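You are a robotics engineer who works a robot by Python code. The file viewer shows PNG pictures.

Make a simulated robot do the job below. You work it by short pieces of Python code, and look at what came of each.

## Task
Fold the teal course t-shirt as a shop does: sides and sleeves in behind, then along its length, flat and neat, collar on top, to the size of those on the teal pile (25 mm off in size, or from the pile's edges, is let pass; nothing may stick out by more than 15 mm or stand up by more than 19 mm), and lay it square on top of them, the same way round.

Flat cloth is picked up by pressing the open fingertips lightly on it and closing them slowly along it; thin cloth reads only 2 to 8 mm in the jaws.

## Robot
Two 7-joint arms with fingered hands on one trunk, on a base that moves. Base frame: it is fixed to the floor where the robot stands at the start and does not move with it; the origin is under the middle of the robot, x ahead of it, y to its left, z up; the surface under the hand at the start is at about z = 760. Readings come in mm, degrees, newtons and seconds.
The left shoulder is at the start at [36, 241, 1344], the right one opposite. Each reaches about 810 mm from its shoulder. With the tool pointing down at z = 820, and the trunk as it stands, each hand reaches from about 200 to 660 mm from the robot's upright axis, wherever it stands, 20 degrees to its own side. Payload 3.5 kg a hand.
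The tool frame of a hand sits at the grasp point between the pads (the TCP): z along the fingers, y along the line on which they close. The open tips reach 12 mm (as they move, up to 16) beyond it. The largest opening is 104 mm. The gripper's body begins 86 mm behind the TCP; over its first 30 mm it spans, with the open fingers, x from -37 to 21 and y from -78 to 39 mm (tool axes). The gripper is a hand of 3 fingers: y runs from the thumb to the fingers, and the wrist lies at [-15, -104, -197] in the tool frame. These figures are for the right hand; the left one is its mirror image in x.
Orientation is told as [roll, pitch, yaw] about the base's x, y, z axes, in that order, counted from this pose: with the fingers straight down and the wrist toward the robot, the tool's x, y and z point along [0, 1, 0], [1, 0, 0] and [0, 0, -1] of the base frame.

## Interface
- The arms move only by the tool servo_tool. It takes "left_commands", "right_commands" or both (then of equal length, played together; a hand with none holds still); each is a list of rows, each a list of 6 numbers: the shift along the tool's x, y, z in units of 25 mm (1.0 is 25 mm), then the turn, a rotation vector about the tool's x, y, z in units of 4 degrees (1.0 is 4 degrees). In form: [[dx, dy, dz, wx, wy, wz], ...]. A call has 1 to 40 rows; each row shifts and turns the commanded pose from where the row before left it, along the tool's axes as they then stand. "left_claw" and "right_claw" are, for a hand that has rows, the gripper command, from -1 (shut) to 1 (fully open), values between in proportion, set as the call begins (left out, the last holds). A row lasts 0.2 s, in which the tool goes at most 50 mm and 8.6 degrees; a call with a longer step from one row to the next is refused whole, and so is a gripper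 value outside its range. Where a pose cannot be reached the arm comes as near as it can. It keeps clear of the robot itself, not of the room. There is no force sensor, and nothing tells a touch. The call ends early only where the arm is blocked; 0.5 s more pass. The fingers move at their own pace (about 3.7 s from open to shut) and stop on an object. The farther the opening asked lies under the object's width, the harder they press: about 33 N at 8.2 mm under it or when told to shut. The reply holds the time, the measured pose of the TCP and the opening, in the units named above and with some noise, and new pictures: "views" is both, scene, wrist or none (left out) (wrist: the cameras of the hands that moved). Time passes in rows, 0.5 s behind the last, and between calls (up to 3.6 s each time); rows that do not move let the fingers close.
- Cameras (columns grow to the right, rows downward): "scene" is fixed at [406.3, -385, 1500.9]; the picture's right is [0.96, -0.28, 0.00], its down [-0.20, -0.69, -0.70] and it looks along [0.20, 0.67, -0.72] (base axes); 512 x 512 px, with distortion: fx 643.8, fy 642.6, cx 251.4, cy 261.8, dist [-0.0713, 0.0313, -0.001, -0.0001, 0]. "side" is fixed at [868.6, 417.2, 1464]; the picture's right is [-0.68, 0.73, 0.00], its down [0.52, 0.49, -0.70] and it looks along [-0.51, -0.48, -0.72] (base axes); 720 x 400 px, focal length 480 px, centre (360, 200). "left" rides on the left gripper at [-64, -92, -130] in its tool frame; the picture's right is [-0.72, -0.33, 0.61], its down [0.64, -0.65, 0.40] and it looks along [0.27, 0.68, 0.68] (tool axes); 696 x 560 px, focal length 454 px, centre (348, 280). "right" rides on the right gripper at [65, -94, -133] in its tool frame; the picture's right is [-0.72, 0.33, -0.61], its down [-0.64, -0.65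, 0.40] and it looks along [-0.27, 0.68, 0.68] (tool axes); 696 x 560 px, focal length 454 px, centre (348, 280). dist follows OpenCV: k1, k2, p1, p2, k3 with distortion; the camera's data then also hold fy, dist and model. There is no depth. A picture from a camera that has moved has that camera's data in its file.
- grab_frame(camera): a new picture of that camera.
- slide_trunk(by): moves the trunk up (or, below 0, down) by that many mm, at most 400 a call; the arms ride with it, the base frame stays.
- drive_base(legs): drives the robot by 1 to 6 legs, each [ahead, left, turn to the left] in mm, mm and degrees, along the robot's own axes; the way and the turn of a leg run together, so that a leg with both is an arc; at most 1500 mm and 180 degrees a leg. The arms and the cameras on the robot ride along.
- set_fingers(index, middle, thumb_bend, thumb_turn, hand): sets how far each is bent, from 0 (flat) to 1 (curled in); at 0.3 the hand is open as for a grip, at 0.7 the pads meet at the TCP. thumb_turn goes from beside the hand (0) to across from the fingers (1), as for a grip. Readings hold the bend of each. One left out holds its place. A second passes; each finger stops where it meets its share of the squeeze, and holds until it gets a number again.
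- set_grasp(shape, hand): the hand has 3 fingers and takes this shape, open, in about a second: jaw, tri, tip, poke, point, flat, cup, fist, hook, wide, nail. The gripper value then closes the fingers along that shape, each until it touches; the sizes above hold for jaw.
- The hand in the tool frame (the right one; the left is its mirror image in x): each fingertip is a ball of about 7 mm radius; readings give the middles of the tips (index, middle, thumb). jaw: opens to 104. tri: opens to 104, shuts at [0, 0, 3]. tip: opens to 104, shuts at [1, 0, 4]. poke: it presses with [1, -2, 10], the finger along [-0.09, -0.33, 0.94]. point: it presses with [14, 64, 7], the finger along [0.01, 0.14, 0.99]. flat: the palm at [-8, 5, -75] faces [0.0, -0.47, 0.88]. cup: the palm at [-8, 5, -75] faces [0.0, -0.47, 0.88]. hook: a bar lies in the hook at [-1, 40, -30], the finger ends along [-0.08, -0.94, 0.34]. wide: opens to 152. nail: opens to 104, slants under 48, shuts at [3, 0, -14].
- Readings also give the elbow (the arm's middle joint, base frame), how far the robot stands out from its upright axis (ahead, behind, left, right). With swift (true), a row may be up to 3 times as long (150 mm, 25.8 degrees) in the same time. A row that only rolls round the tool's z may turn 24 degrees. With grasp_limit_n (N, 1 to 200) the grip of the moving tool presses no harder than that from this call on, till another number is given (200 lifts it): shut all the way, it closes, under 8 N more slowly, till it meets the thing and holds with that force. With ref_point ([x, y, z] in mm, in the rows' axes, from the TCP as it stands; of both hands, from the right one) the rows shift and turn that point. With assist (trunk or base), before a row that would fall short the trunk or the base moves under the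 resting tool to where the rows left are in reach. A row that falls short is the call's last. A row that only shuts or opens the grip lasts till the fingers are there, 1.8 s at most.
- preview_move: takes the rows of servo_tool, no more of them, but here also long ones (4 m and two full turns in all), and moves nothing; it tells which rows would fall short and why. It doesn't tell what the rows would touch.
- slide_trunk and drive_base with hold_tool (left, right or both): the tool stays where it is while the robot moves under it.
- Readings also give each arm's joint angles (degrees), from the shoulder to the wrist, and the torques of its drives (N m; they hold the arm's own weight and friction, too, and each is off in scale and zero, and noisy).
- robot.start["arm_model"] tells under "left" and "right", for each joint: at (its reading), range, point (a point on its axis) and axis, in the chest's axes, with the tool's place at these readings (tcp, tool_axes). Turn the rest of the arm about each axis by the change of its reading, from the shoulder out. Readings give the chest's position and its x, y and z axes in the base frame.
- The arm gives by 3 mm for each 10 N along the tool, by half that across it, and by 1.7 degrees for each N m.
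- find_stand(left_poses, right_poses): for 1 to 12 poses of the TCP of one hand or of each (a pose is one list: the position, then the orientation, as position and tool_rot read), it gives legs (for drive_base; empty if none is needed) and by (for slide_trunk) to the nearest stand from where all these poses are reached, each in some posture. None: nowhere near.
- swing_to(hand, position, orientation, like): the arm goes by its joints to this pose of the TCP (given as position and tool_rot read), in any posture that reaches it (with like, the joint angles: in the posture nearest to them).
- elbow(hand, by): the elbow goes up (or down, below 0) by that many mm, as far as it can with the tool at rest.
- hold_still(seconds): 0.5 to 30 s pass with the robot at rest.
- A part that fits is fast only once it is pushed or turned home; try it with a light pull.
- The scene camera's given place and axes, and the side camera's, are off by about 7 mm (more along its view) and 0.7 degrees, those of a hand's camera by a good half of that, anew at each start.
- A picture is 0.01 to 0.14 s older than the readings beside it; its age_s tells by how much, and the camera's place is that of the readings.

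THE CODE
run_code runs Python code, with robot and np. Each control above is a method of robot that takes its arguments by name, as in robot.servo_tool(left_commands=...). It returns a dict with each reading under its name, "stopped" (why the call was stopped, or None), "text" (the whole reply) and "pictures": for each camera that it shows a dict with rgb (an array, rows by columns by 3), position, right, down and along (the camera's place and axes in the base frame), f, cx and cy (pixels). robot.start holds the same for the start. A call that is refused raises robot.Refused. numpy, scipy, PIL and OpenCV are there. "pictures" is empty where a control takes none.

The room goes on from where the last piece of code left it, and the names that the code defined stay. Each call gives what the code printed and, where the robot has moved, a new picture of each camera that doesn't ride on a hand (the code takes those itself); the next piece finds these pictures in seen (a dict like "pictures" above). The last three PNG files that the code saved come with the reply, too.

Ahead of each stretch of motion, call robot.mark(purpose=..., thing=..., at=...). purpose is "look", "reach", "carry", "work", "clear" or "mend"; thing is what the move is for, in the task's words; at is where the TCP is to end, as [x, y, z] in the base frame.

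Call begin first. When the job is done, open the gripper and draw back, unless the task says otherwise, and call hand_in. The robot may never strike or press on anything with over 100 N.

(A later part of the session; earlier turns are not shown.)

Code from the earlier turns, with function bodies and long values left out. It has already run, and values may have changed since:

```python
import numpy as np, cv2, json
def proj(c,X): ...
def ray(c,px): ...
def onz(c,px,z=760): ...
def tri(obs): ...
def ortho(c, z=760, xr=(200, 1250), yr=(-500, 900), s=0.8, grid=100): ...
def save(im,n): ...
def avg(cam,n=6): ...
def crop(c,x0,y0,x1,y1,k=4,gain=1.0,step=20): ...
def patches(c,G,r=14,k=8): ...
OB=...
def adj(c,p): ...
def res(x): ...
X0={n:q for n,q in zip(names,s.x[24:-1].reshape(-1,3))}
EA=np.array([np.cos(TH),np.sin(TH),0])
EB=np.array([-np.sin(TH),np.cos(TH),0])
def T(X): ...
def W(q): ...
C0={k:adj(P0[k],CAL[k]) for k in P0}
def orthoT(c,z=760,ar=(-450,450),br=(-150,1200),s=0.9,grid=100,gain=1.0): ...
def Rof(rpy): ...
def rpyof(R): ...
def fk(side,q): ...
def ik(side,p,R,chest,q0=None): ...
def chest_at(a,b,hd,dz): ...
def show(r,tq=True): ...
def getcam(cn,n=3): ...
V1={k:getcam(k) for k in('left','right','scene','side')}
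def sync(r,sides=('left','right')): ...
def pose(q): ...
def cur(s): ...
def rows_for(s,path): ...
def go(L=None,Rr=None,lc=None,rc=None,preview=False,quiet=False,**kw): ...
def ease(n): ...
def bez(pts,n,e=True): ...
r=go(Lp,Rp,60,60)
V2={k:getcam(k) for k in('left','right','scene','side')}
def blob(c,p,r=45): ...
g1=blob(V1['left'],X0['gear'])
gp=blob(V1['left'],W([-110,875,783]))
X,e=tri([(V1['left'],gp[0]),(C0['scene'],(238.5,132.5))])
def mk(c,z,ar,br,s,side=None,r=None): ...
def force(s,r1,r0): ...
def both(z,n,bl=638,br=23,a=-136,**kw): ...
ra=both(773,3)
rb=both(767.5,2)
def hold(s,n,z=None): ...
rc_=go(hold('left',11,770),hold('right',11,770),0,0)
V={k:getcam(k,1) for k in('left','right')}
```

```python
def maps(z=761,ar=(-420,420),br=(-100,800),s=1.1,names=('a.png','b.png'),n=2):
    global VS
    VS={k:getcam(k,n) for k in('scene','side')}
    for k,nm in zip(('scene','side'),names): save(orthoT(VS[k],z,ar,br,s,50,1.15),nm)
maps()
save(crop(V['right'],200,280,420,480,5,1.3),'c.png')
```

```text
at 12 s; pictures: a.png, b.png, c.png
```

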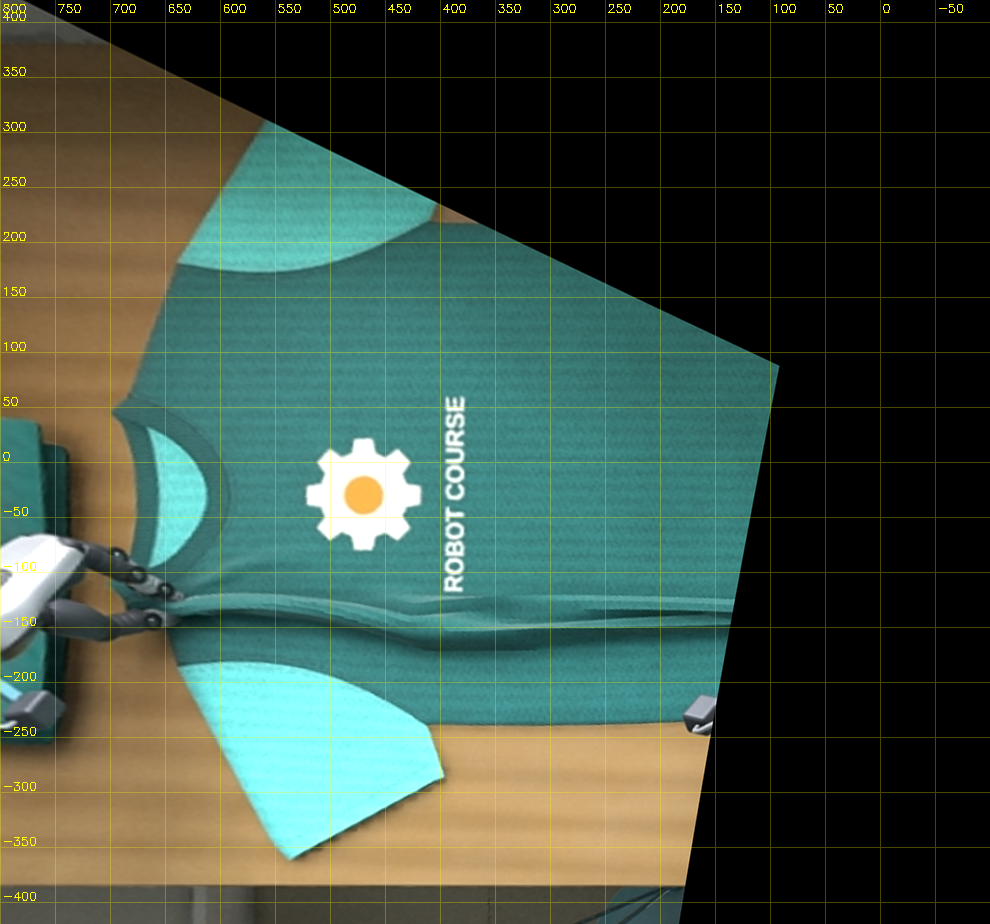

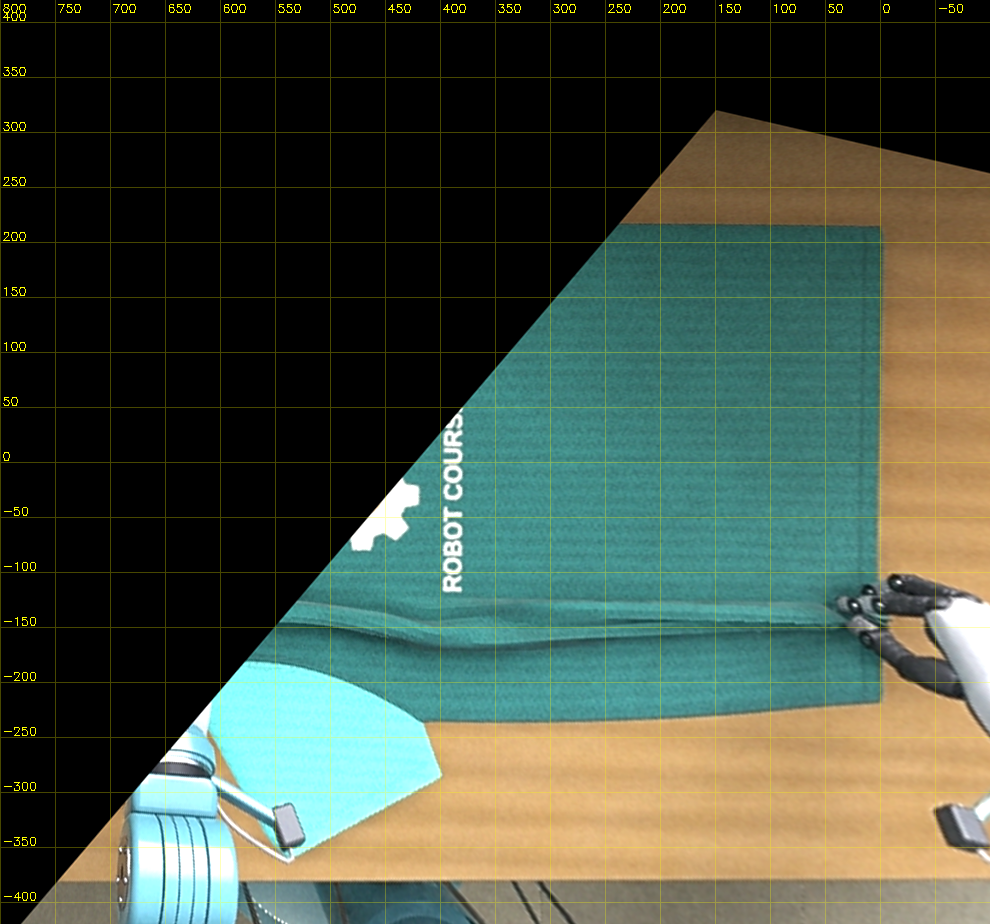

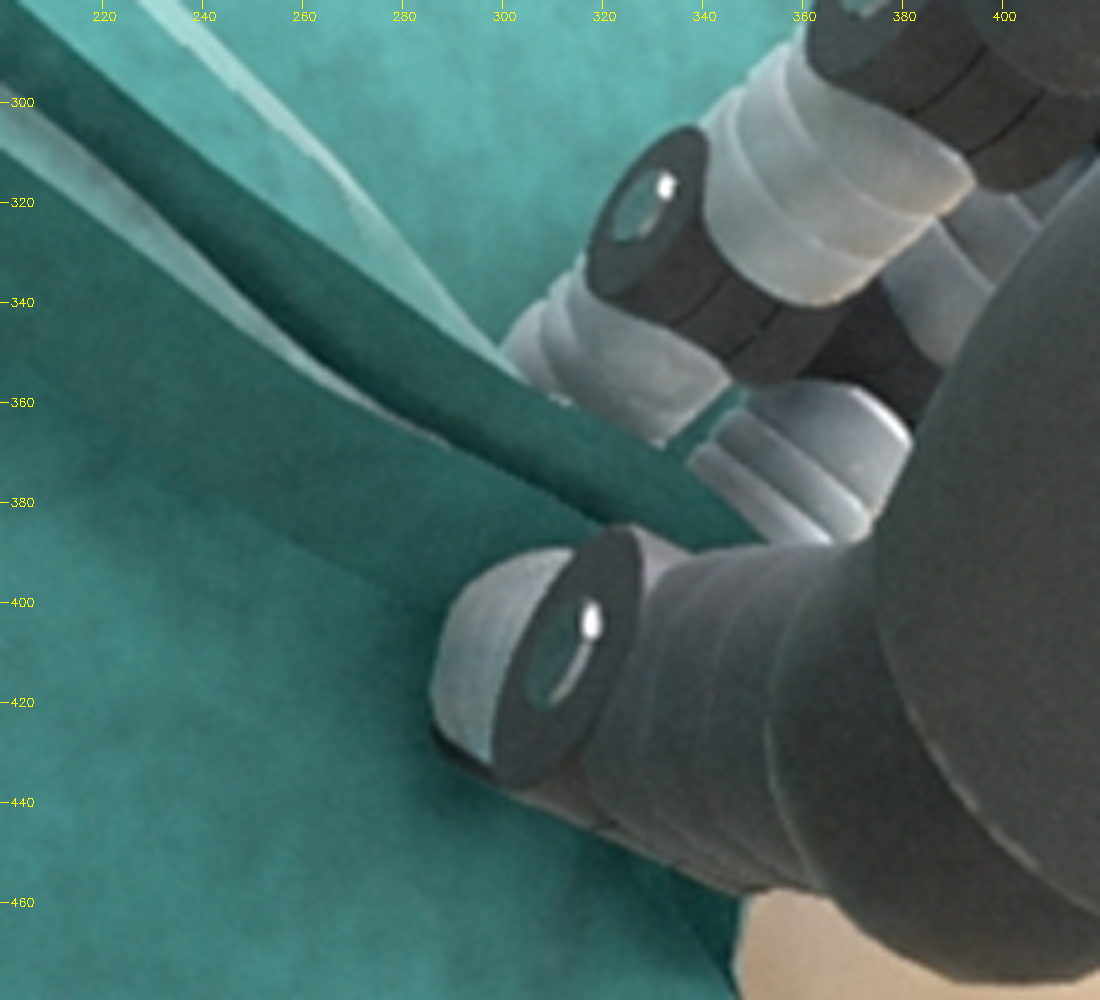

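```python
robot.mark(purpose='work',thing='teal course t-shirt: fold near side and sleeve in behind',at=list(W([-275,640,778])))
def pair(pts,n,bl,br,e=True):
    # pts: control points (a,z,pitch) after the present pose
    L=bez([cur('left')]+[[a,bl,z,0,p,0] for a,z,p in pts],n,e);R=bez([cur('right')]+[[a,br,z,0,p,0] for a,z,p in pts],n,e);return L,R
r=go(*pair([(-130,810,0),(-95,870,0)],7,639.5,21.5))
def hands(names=('b.png','c.png'),n=1):
    global V
    V={k:getcam(k,n) for k in('left','right')}
    save(V['left']['rgb'],names[0]);save(V['right']['rgb'],names[1])
hands()
for s in('left','right'): print(s,force(s,r,ra))
```

```text
t 13.7 stopped None base [107.1, 142.8, -6.9]
left T [-95.  639.7 869.5] rot [0.0, 0.2, -6.2] gap 0.0 tips [[-6.0, 3.9, 4.3], [12.1, 2.9, 3.7], [0.2, -11.2, 3.4]]
   q [20.8, 23.2, -8.7, 93.9, 19.1, -70.0, 10.6] tq [8.78, 4.01, 2.49, 4.9, -0.34, 0.7, 0.02]
right T [-94.5  22.1 868.7] rot [0.1, 0.1, -6.1] gap 0.0 tips [[6.2, 2.5, 4.3], [-9.9, 1.3, 2.7], [-0.1, -11.4, 3.3]]
   q [21.5, 23.9, -8.5, 92.4, 20.9, -69.0, 8.8] tq [6.67, 4.08, 3.6, 6.05, -0.28, 0.54, 0.03]
left err [ 0.   0.2 -0.5]
right err [ 0.5  0.6 -1.3]
left [-0.7 -1.9 -3.6]
right [ 1.   0.8 -4.7]
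at 14 s; pictures: scene, side, b.png, c.png
```

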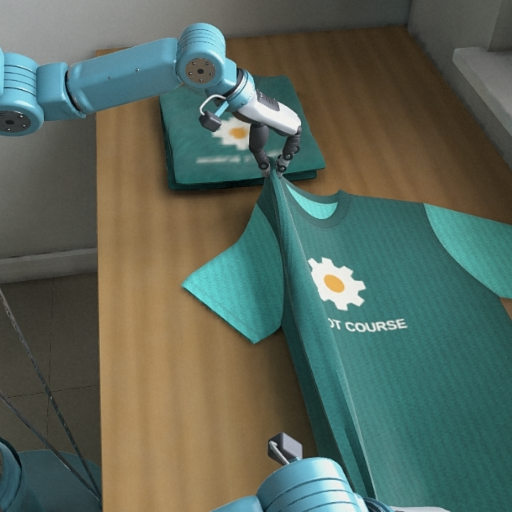

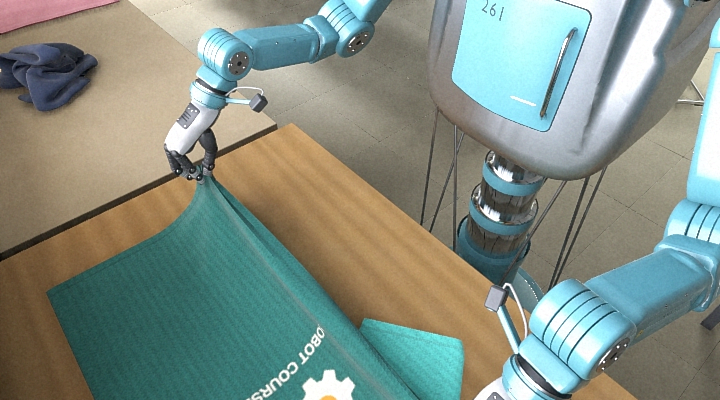

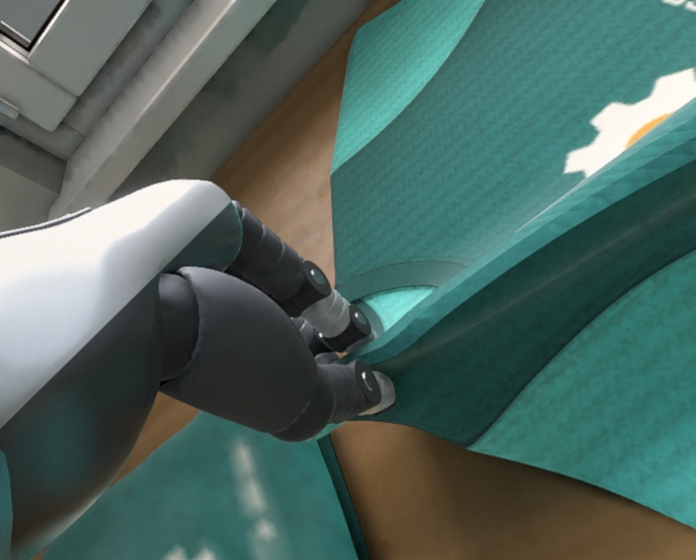

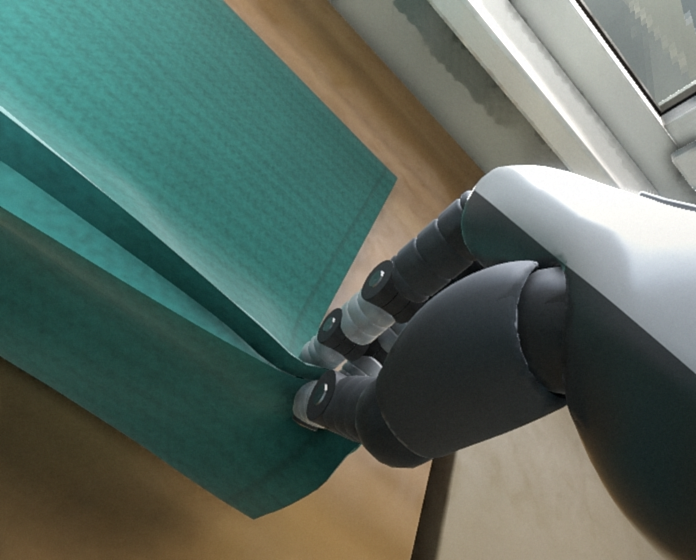

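```python
r=go(*pair([(-55,940,0),(-5,1015,0)],9,640.5,20.5))
hands()
```

```text
t 16.4 stopped None base [107.2, 142.8, -6.9]
left T [  -4.5  640.7 1014.1] rot [0.0, 0.2, -6.2] gap 0.0 tips [[-6.0, 3.9, 4.3], [12.1, 2.9, 3.7], [0.2, -11.2, 3.4]]
   q [48.8, 21.4, -11.5, 80.6, 22.2, -84.6, 7.5] tq [13.11, 3.12, 2.53, 4.75, -0.34, 0.62, -0.01]
right T [  -4.5   21.3 1013.4] rot [0.1, 0.2, -6.1] gap 0.0 tips [[6.2, 2.5, 4.3], [-9.9, 1.3, 2.7], [-0.1, -11.4, 3.3]]
   q [49.4, 22.0, -11.6, 79.0, 23.6, -83.4, 6.0] tq [9.8, 3.11, 3.42, 5.86, -0.33, 0.49, -0.02]
left err [ 0.5  0.2 -0.9]
right err [ 0.5  0.8 -1.6]
at 17 s; pictures: scene, side, b.png, c.png
```

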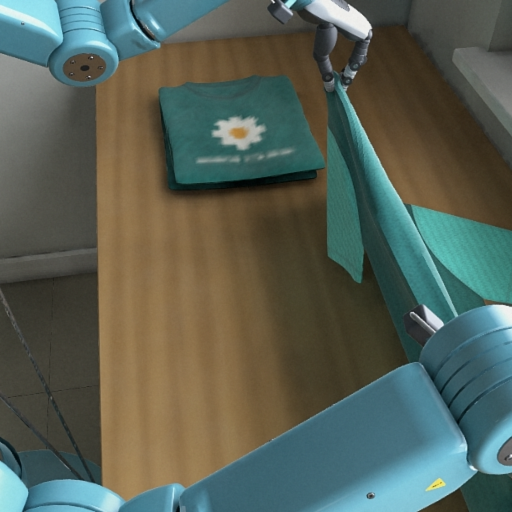

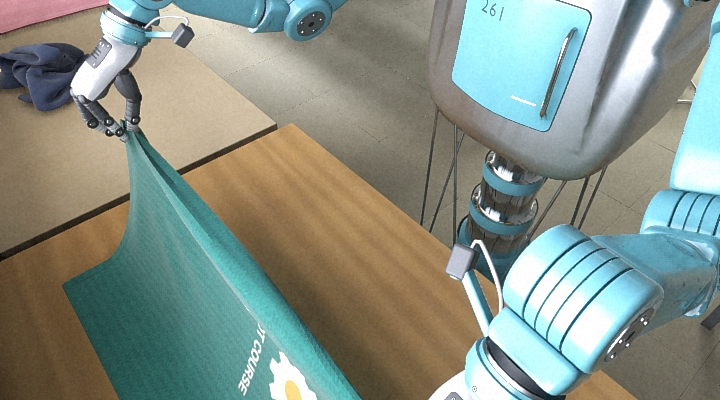

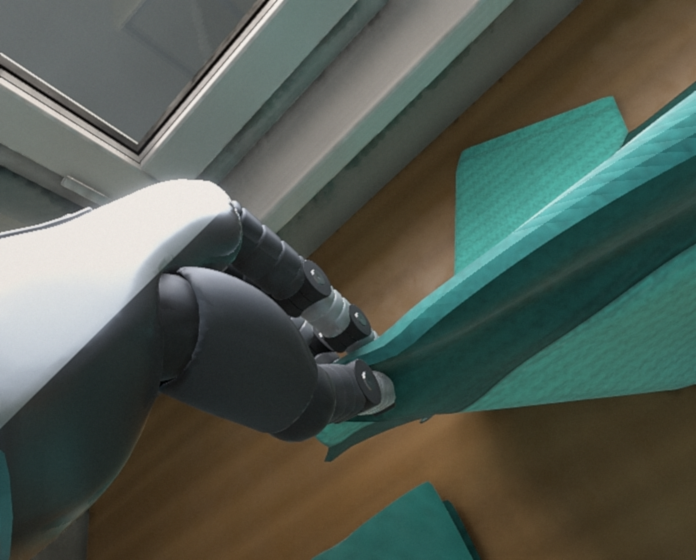

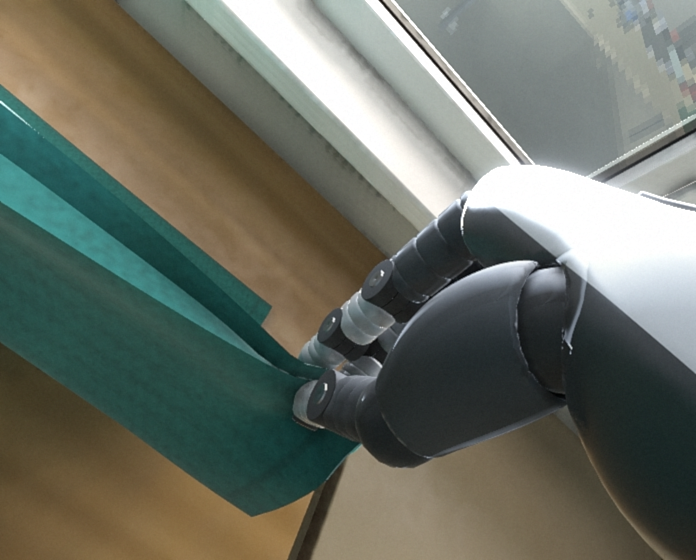

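```python
V3={k:getcam(k,3) for k in('left','right','scene','side')}
S=V3['scene']
for n,a,b in [('cuff corner',(328,256),(690,386)),('tip',(361,282),(690,386)),('shoulder',(328,127),(465,412)),('pile far corner',(325,167),(430,483)),('pile low far',(316,177),(446,502))]:
    X,e=tri([(S,a),(V3['left'],b)]);print(n,T(X),e)
for px in [(328,256),(361,282)]:
    print([T(onz(S,px,z)) for z in(765,790,820,860)])
save(crop(S,290,60,450,320,4,1.3),'a.png');save(crop(V3['left'],300,300,696,560,3,1.5),'b.png')
```

```text
cuff corner [-15.2 538.3 762.9] [array([ 2.1, -0.4]), array([3.8, 4.6])]
tip [ 22.1 528.1 698.8] [array([-11.3,   1.9]), array([-15.5, -21.3])]
shoulder [-10.9 634.2 942.9] [array([-0.9,  0.4]), array([-1.9, -2.8])]
pile far corner [ 24.4 735.  786.1] [array([-0.8,  0.2]), array([-0.9, -1.7])]
pile low far [ 11.8 739.8 761.6] [array([-0.2,  0.1]), array([-0.2, -0.5])]
[array([-19.5, 535.9, 765. ]), array([-28. , 512.4, 790. ]), array([-38.2, 484.3, 820. ]), array([-51.8, 446.7, 860. ])]
[array([ 16.3, 472.4, 765. ]), array([  6.6, 451.1, 790. ]), array([ -5.1, 425.6, 820. ]), array([-20.6, 391.5, 860. ])]
at 18 s; pictures: a.png, b.png
```

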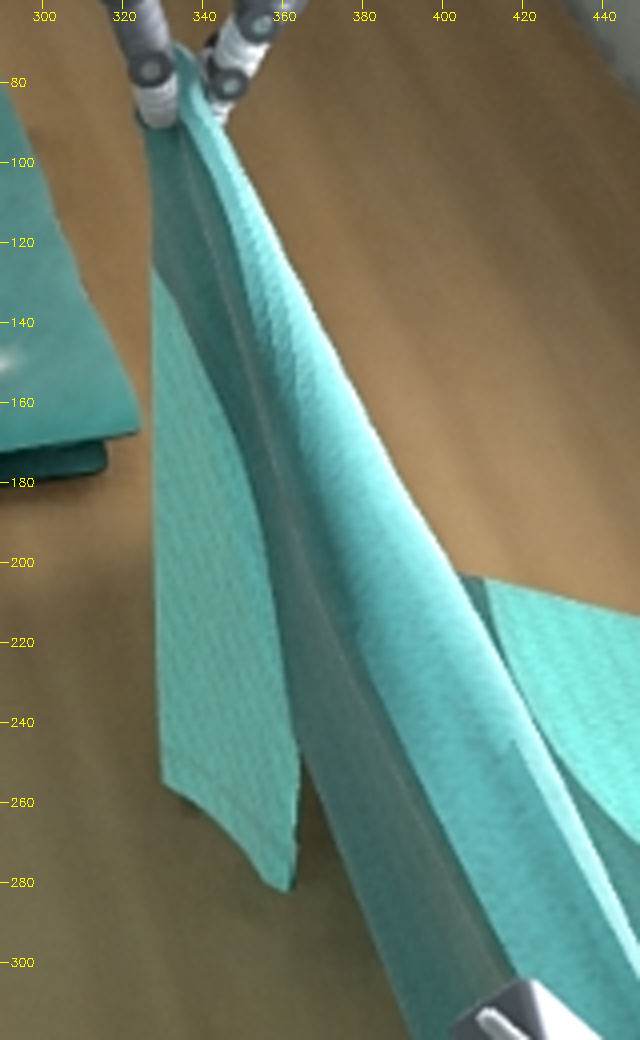

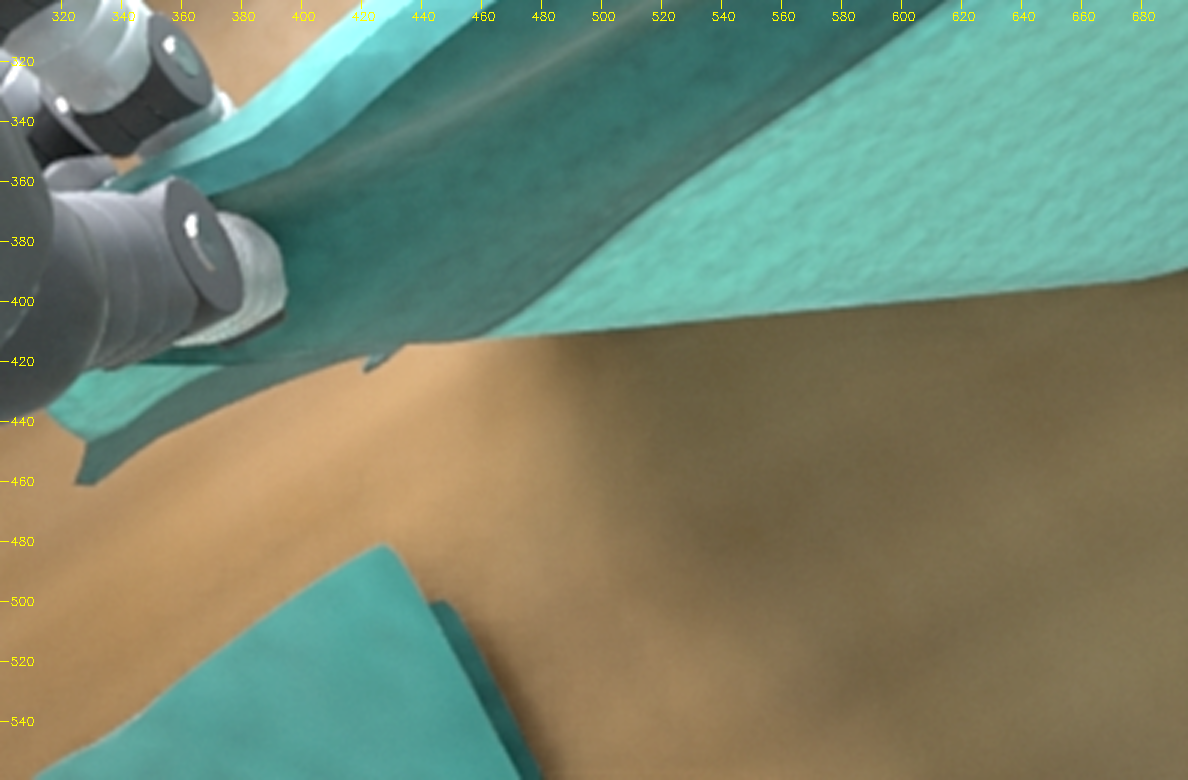

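```python
from scipy.interpolate import PchipInterpolator
def thru(pts,n,e=True):
    pts=np.array(pts,float);d=np.r_[0,np.cumsum(np.linalg.norm(np.diff(pts[:,:3],axis=0),axis=1)+1e-3)];d/=d[-1]
    return PchipInterpolator(d,pts)(ease(n) if e else np.arange(1,n+1)/n)
def pair2(pts,n,e=True):
    # pts: (a,z,pitch,b_left,b_right)
    return thru([cur('left')]+[[a,bl,z,0,p,0] for a,z,p,bl,br in pts],n,e),thru([cur('right')]+[[a,br,z,0,p,0] for a,z,p,bl,br in pts],n,e)
Lp,Rp=pair2([(-30,1009,0,640.5,20.5),(-60,987,-2,640.5,20.5),(-165,880,-12,640.5,20.5),(-255,790,-24,640,21),(-272,780,-25,639.5,21.5)],17)
go(Lp,Rp,preview=True)
r=go(Lp,Rp)
hands()
```

```text
every row is in reach
left fingertips at the last pose, as now bent (base frame): [[497.0, 397.0, 778.0], [498.0, 415.0, 777.0], [483.0, 405.0, 772.0]]
right fingertips at the last pose, as now bent (base frame): [[428.0, -205.0, 777.0], [425.0, -221.0, 777.0], [414.0, -210.0, 771.0]]
t 21.8 stopped None base [107.2, 142.8, -6.9]
left T [-271.8  639.8  780. ] rot [-0.2, -24.7, -6.4] gap 0.0 tips [[-7.3, 4.2, 5.4], [12.1, 2.9, 3.7], [-1.6, -11.4, 2.3]]
   q [-28.5, 16.0, 2.5, 107.9, 4.7, -13.4, 11.8] tq [0.02, 3.34, 1.84, 4.82, -0.01, 0.6, 0.01]
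right T [-271.8   21.   779.3] rot [-0.3, -25.0, -6.1] gap 0.0 tips [[6.6, 3.0, 3.8], [-10.0, 2.0, 4.1], [0.5, -10.6, 2.4]]
   q [-28.0, 17.4, 2.9, 106.7, 8.4, -12.5, 8.9] tq [-0.01, 2.96, 2.22, 5.78, 0.02, 0.4, 0.05]
left err [0.2 0.3 0. ]
right err [ 0.2 -0.5 -0.7]
at 22 s; pictures: scene, side, b.png, c.png
```

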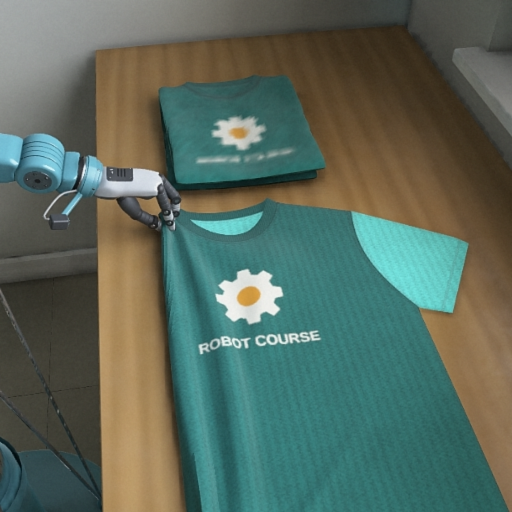

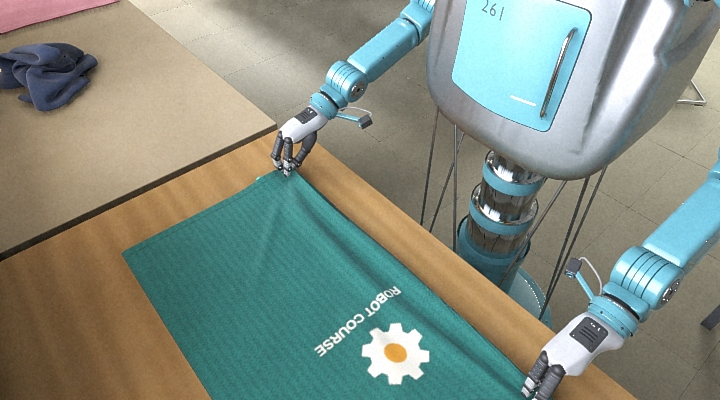

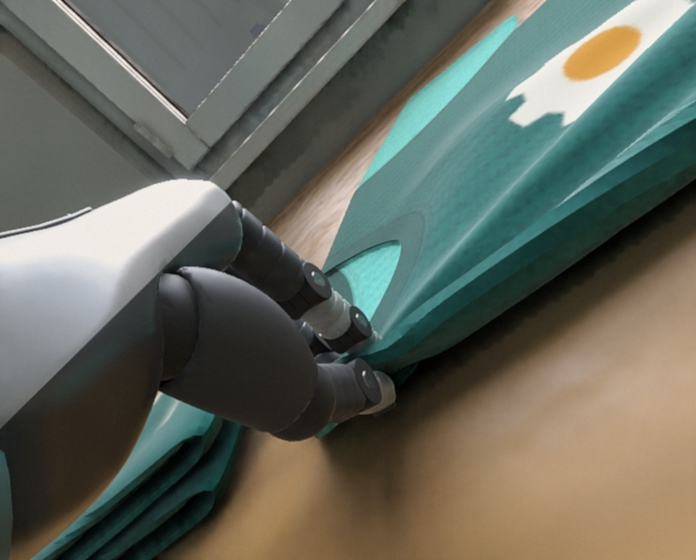

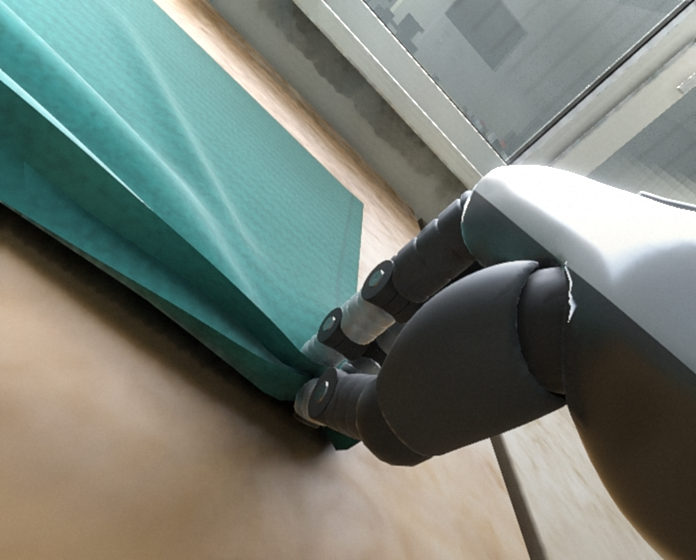

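```python
maps(764,(-400,300),(-80,780),1.3)
```

```text
at 22 s; pictures: a.png, b.png
```

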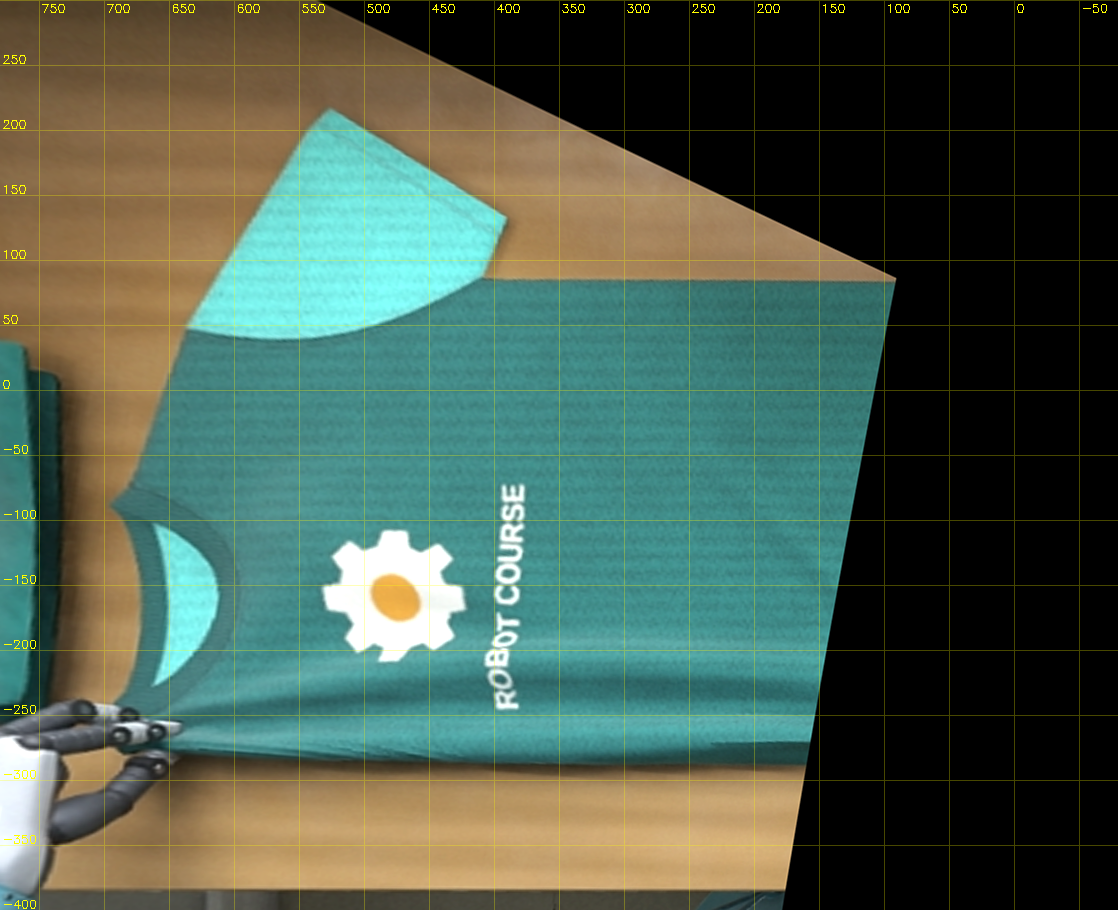

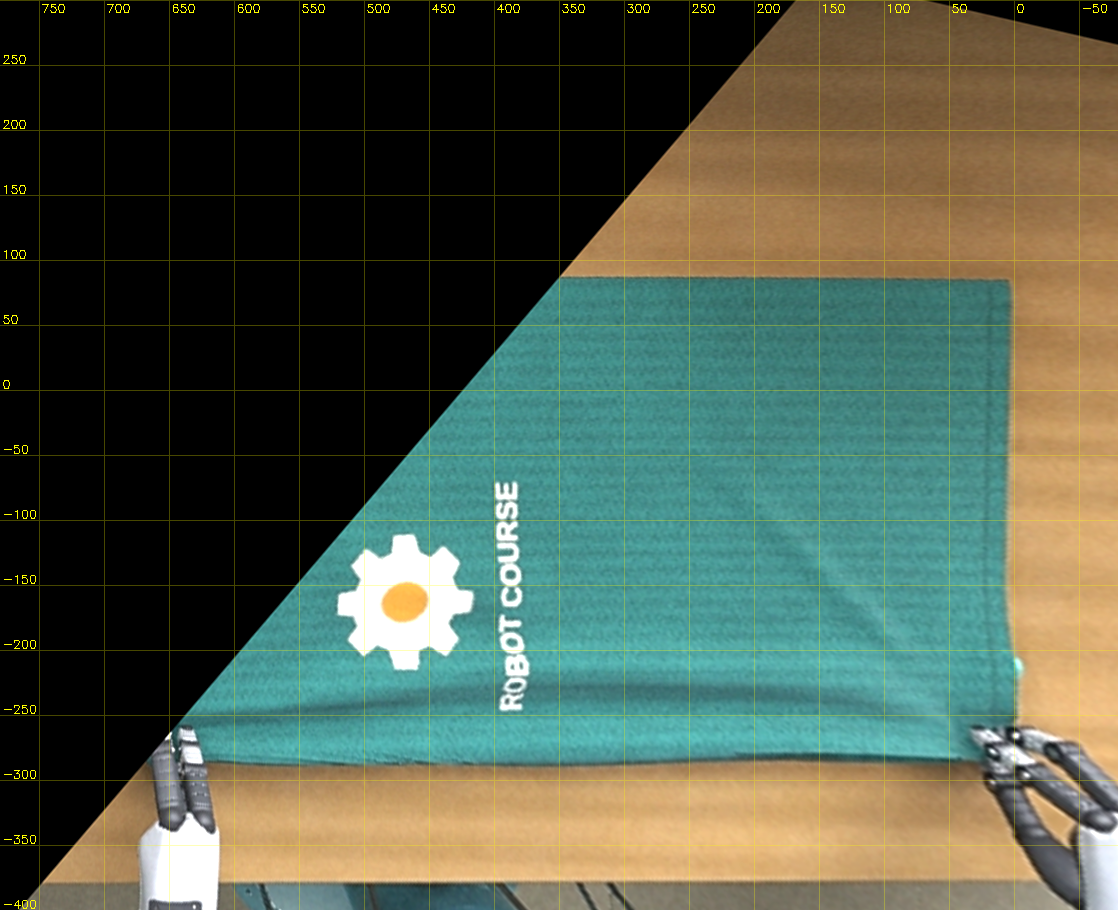

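```python
robot.mark(purpose='clear',thing='teal course t-shirt, near fold',at=list(W([-300,640,835])))
Lp1,Rp1=pair2([(-275,786,-25,639,22)],6,False)
Lp2=thru([Lp1[-1],[-298,639,800,0,-24,0],[-305,639,835,0,-18,0]],5);Rp2=thru([Rp1[-1],[-298,22,800,0,-24,0],[-305,22,835,0,-18,0]],5)
r=go(np.vstack([Lp1,Lp2]),np.vstack([Rp1,Rp2]),40,40)
maps(764,(-400,300),(-80,780),1.3)
V={k:getcam(k,1) for k in('left','right')}
save(np.hstack([V['left']['rgb'],V['right']['rgb']]),'c.png')
```

```text
t 24.5 stopped None base [107.2, 142.8, -6.9]
left T [-304.6  639.3  835.2] rot [-0.1, -18.0, -6.4] gap 39.9 tips [[-5.9, 26.8, 4.1], [11.1, 27.2, 3.7], [-0.1, -28.0, 3.6]]
   q [-35.9, 19.3, 5.8, 126.2, 7.4, -31.3, 13.6] tq [-1.09, 3.23, 1.8, 5.12, 0.03, 0.85, 0.07]
right T [-304.7   21.3  834. ] rot [-0.2, -18.0, -6.1] gap 40.7 tips [[5.9, 27.6, 3.9], [-10.3, 26.9, 4.4], [-0.6, -28.1, 3.8]]
   q [-35.5, 20.5, 6.9, 125.1, 10.7, -30.7, 11.3] tq [-0.52, 3.4, 2.34, 6.02, 0.03, 0.74, 0.08]
left err [0.4 0.3 0.2]
right err [ 0.3 -0.7 -1. ]
at 25 s; pictures: scene, side, a.png, b.png, c.png
```

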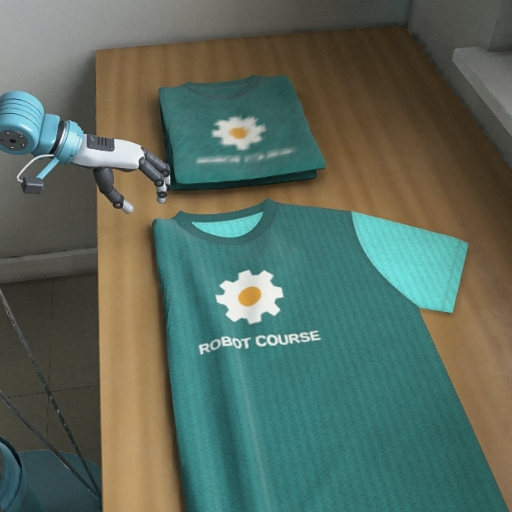

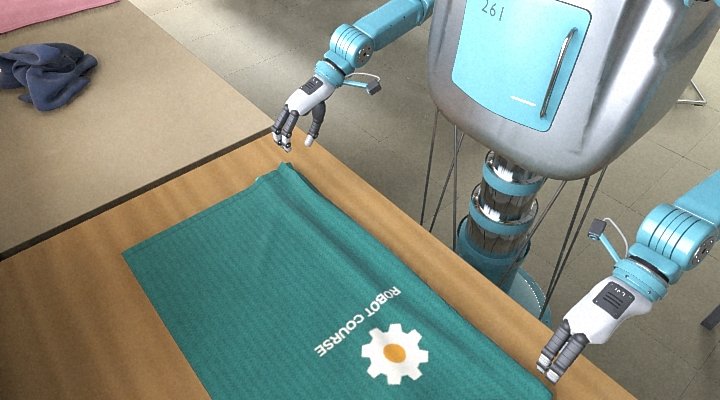

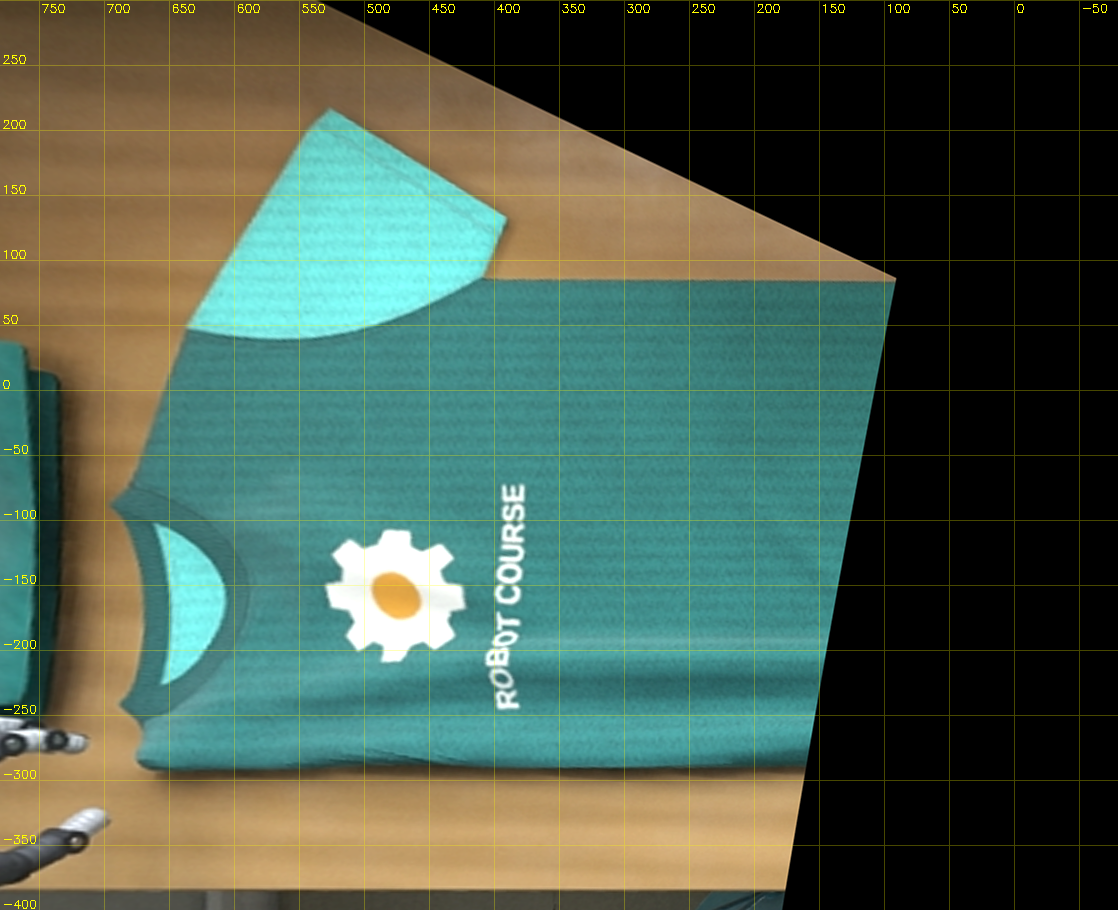

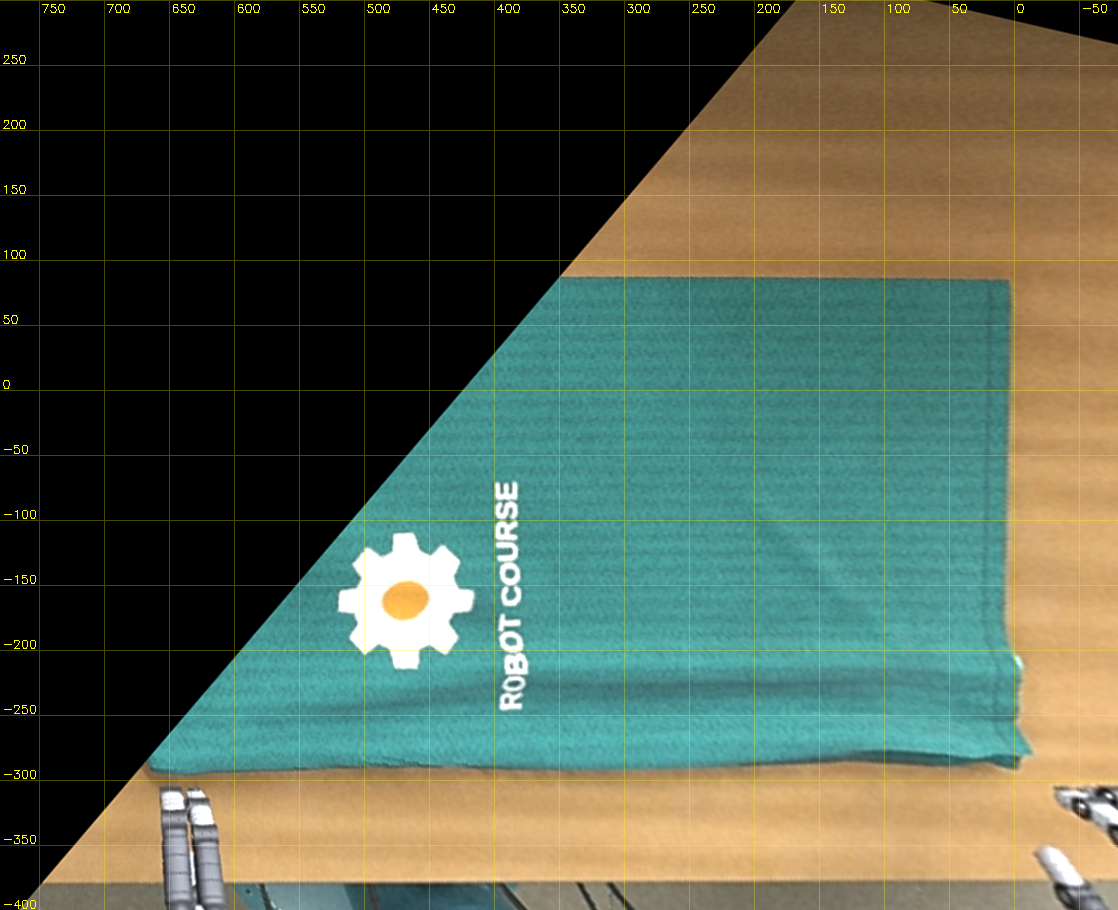

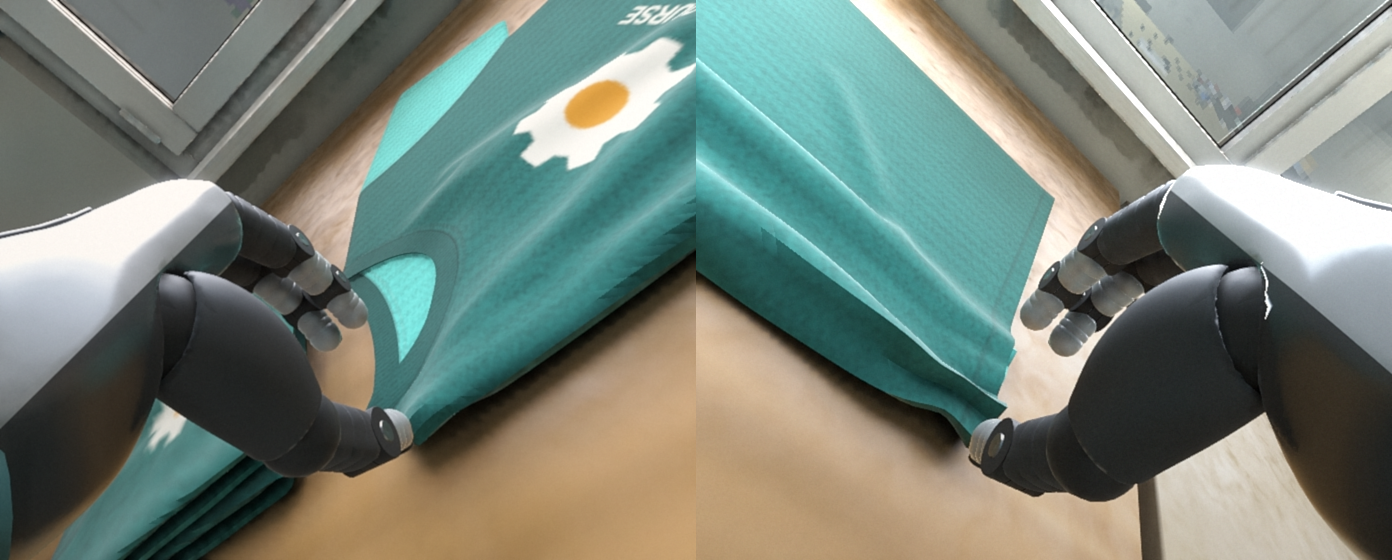

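```python
V4={k:getcam(k,6) for k in('left','right','scene','side')}
g=W([-160,473,770])
ob=[(V4[k],blob(V4[k],g)[0]) for k in('left','scene','side')]
X,e=tri(ob);print(T(X),e)
def stereo(cams,ar,br,zs,s=1.0,win=15):
    vols=[]
    for z in zs:
        ims=[];oks=[]
        for c in cams:
            im=orthoT(c,z,ar,br,s,0).astype(np.float32);ok=(im.sum(2)>0).astype(np.float32)
            g=np.log(im[...,1]+5);g=cv2.GaussianBlur(g,(0,0),1.2*s)-cv2.GaussianBlur(g,(0,0),5*s)
            g=g/np.sqrt(cv2.GaussianBlur(g*g,(0,0),win*s/2)+1e-6);ims.append(g);oks.append(cv2.erode(ok,np.ones((15,15))))
        sc=0;n=0
        for i in range(len(cams)):
            for j in range(i):
                w=oks[i]*oks[j];sc=sc+w*cv2.GaussianBlur(ims[i]*ims[j],(0,0),win*s/2);n=n+w
        vols.append(sc/np.maximum(n,1))
    vols=np.array(vols);return np.array(zs)[vols.argmax(0)],vols.max(0)
save(crop(V4['right'],60,200,360,480,4,1.2),'a.png')
save(crop(V4['side'],230,140,560,400,4,1.3),'b.png')
save(crop(V4['left'],330,60,696,460,3,1.3),'c.png')
```

```text
[-159.3  470.2  769.7] [array([-1. ,  0.5]), array([-0.1,  0.2]), array([-0.2, -0.2])]
at 25 s; pictures: a.png, b.png, c.png
```

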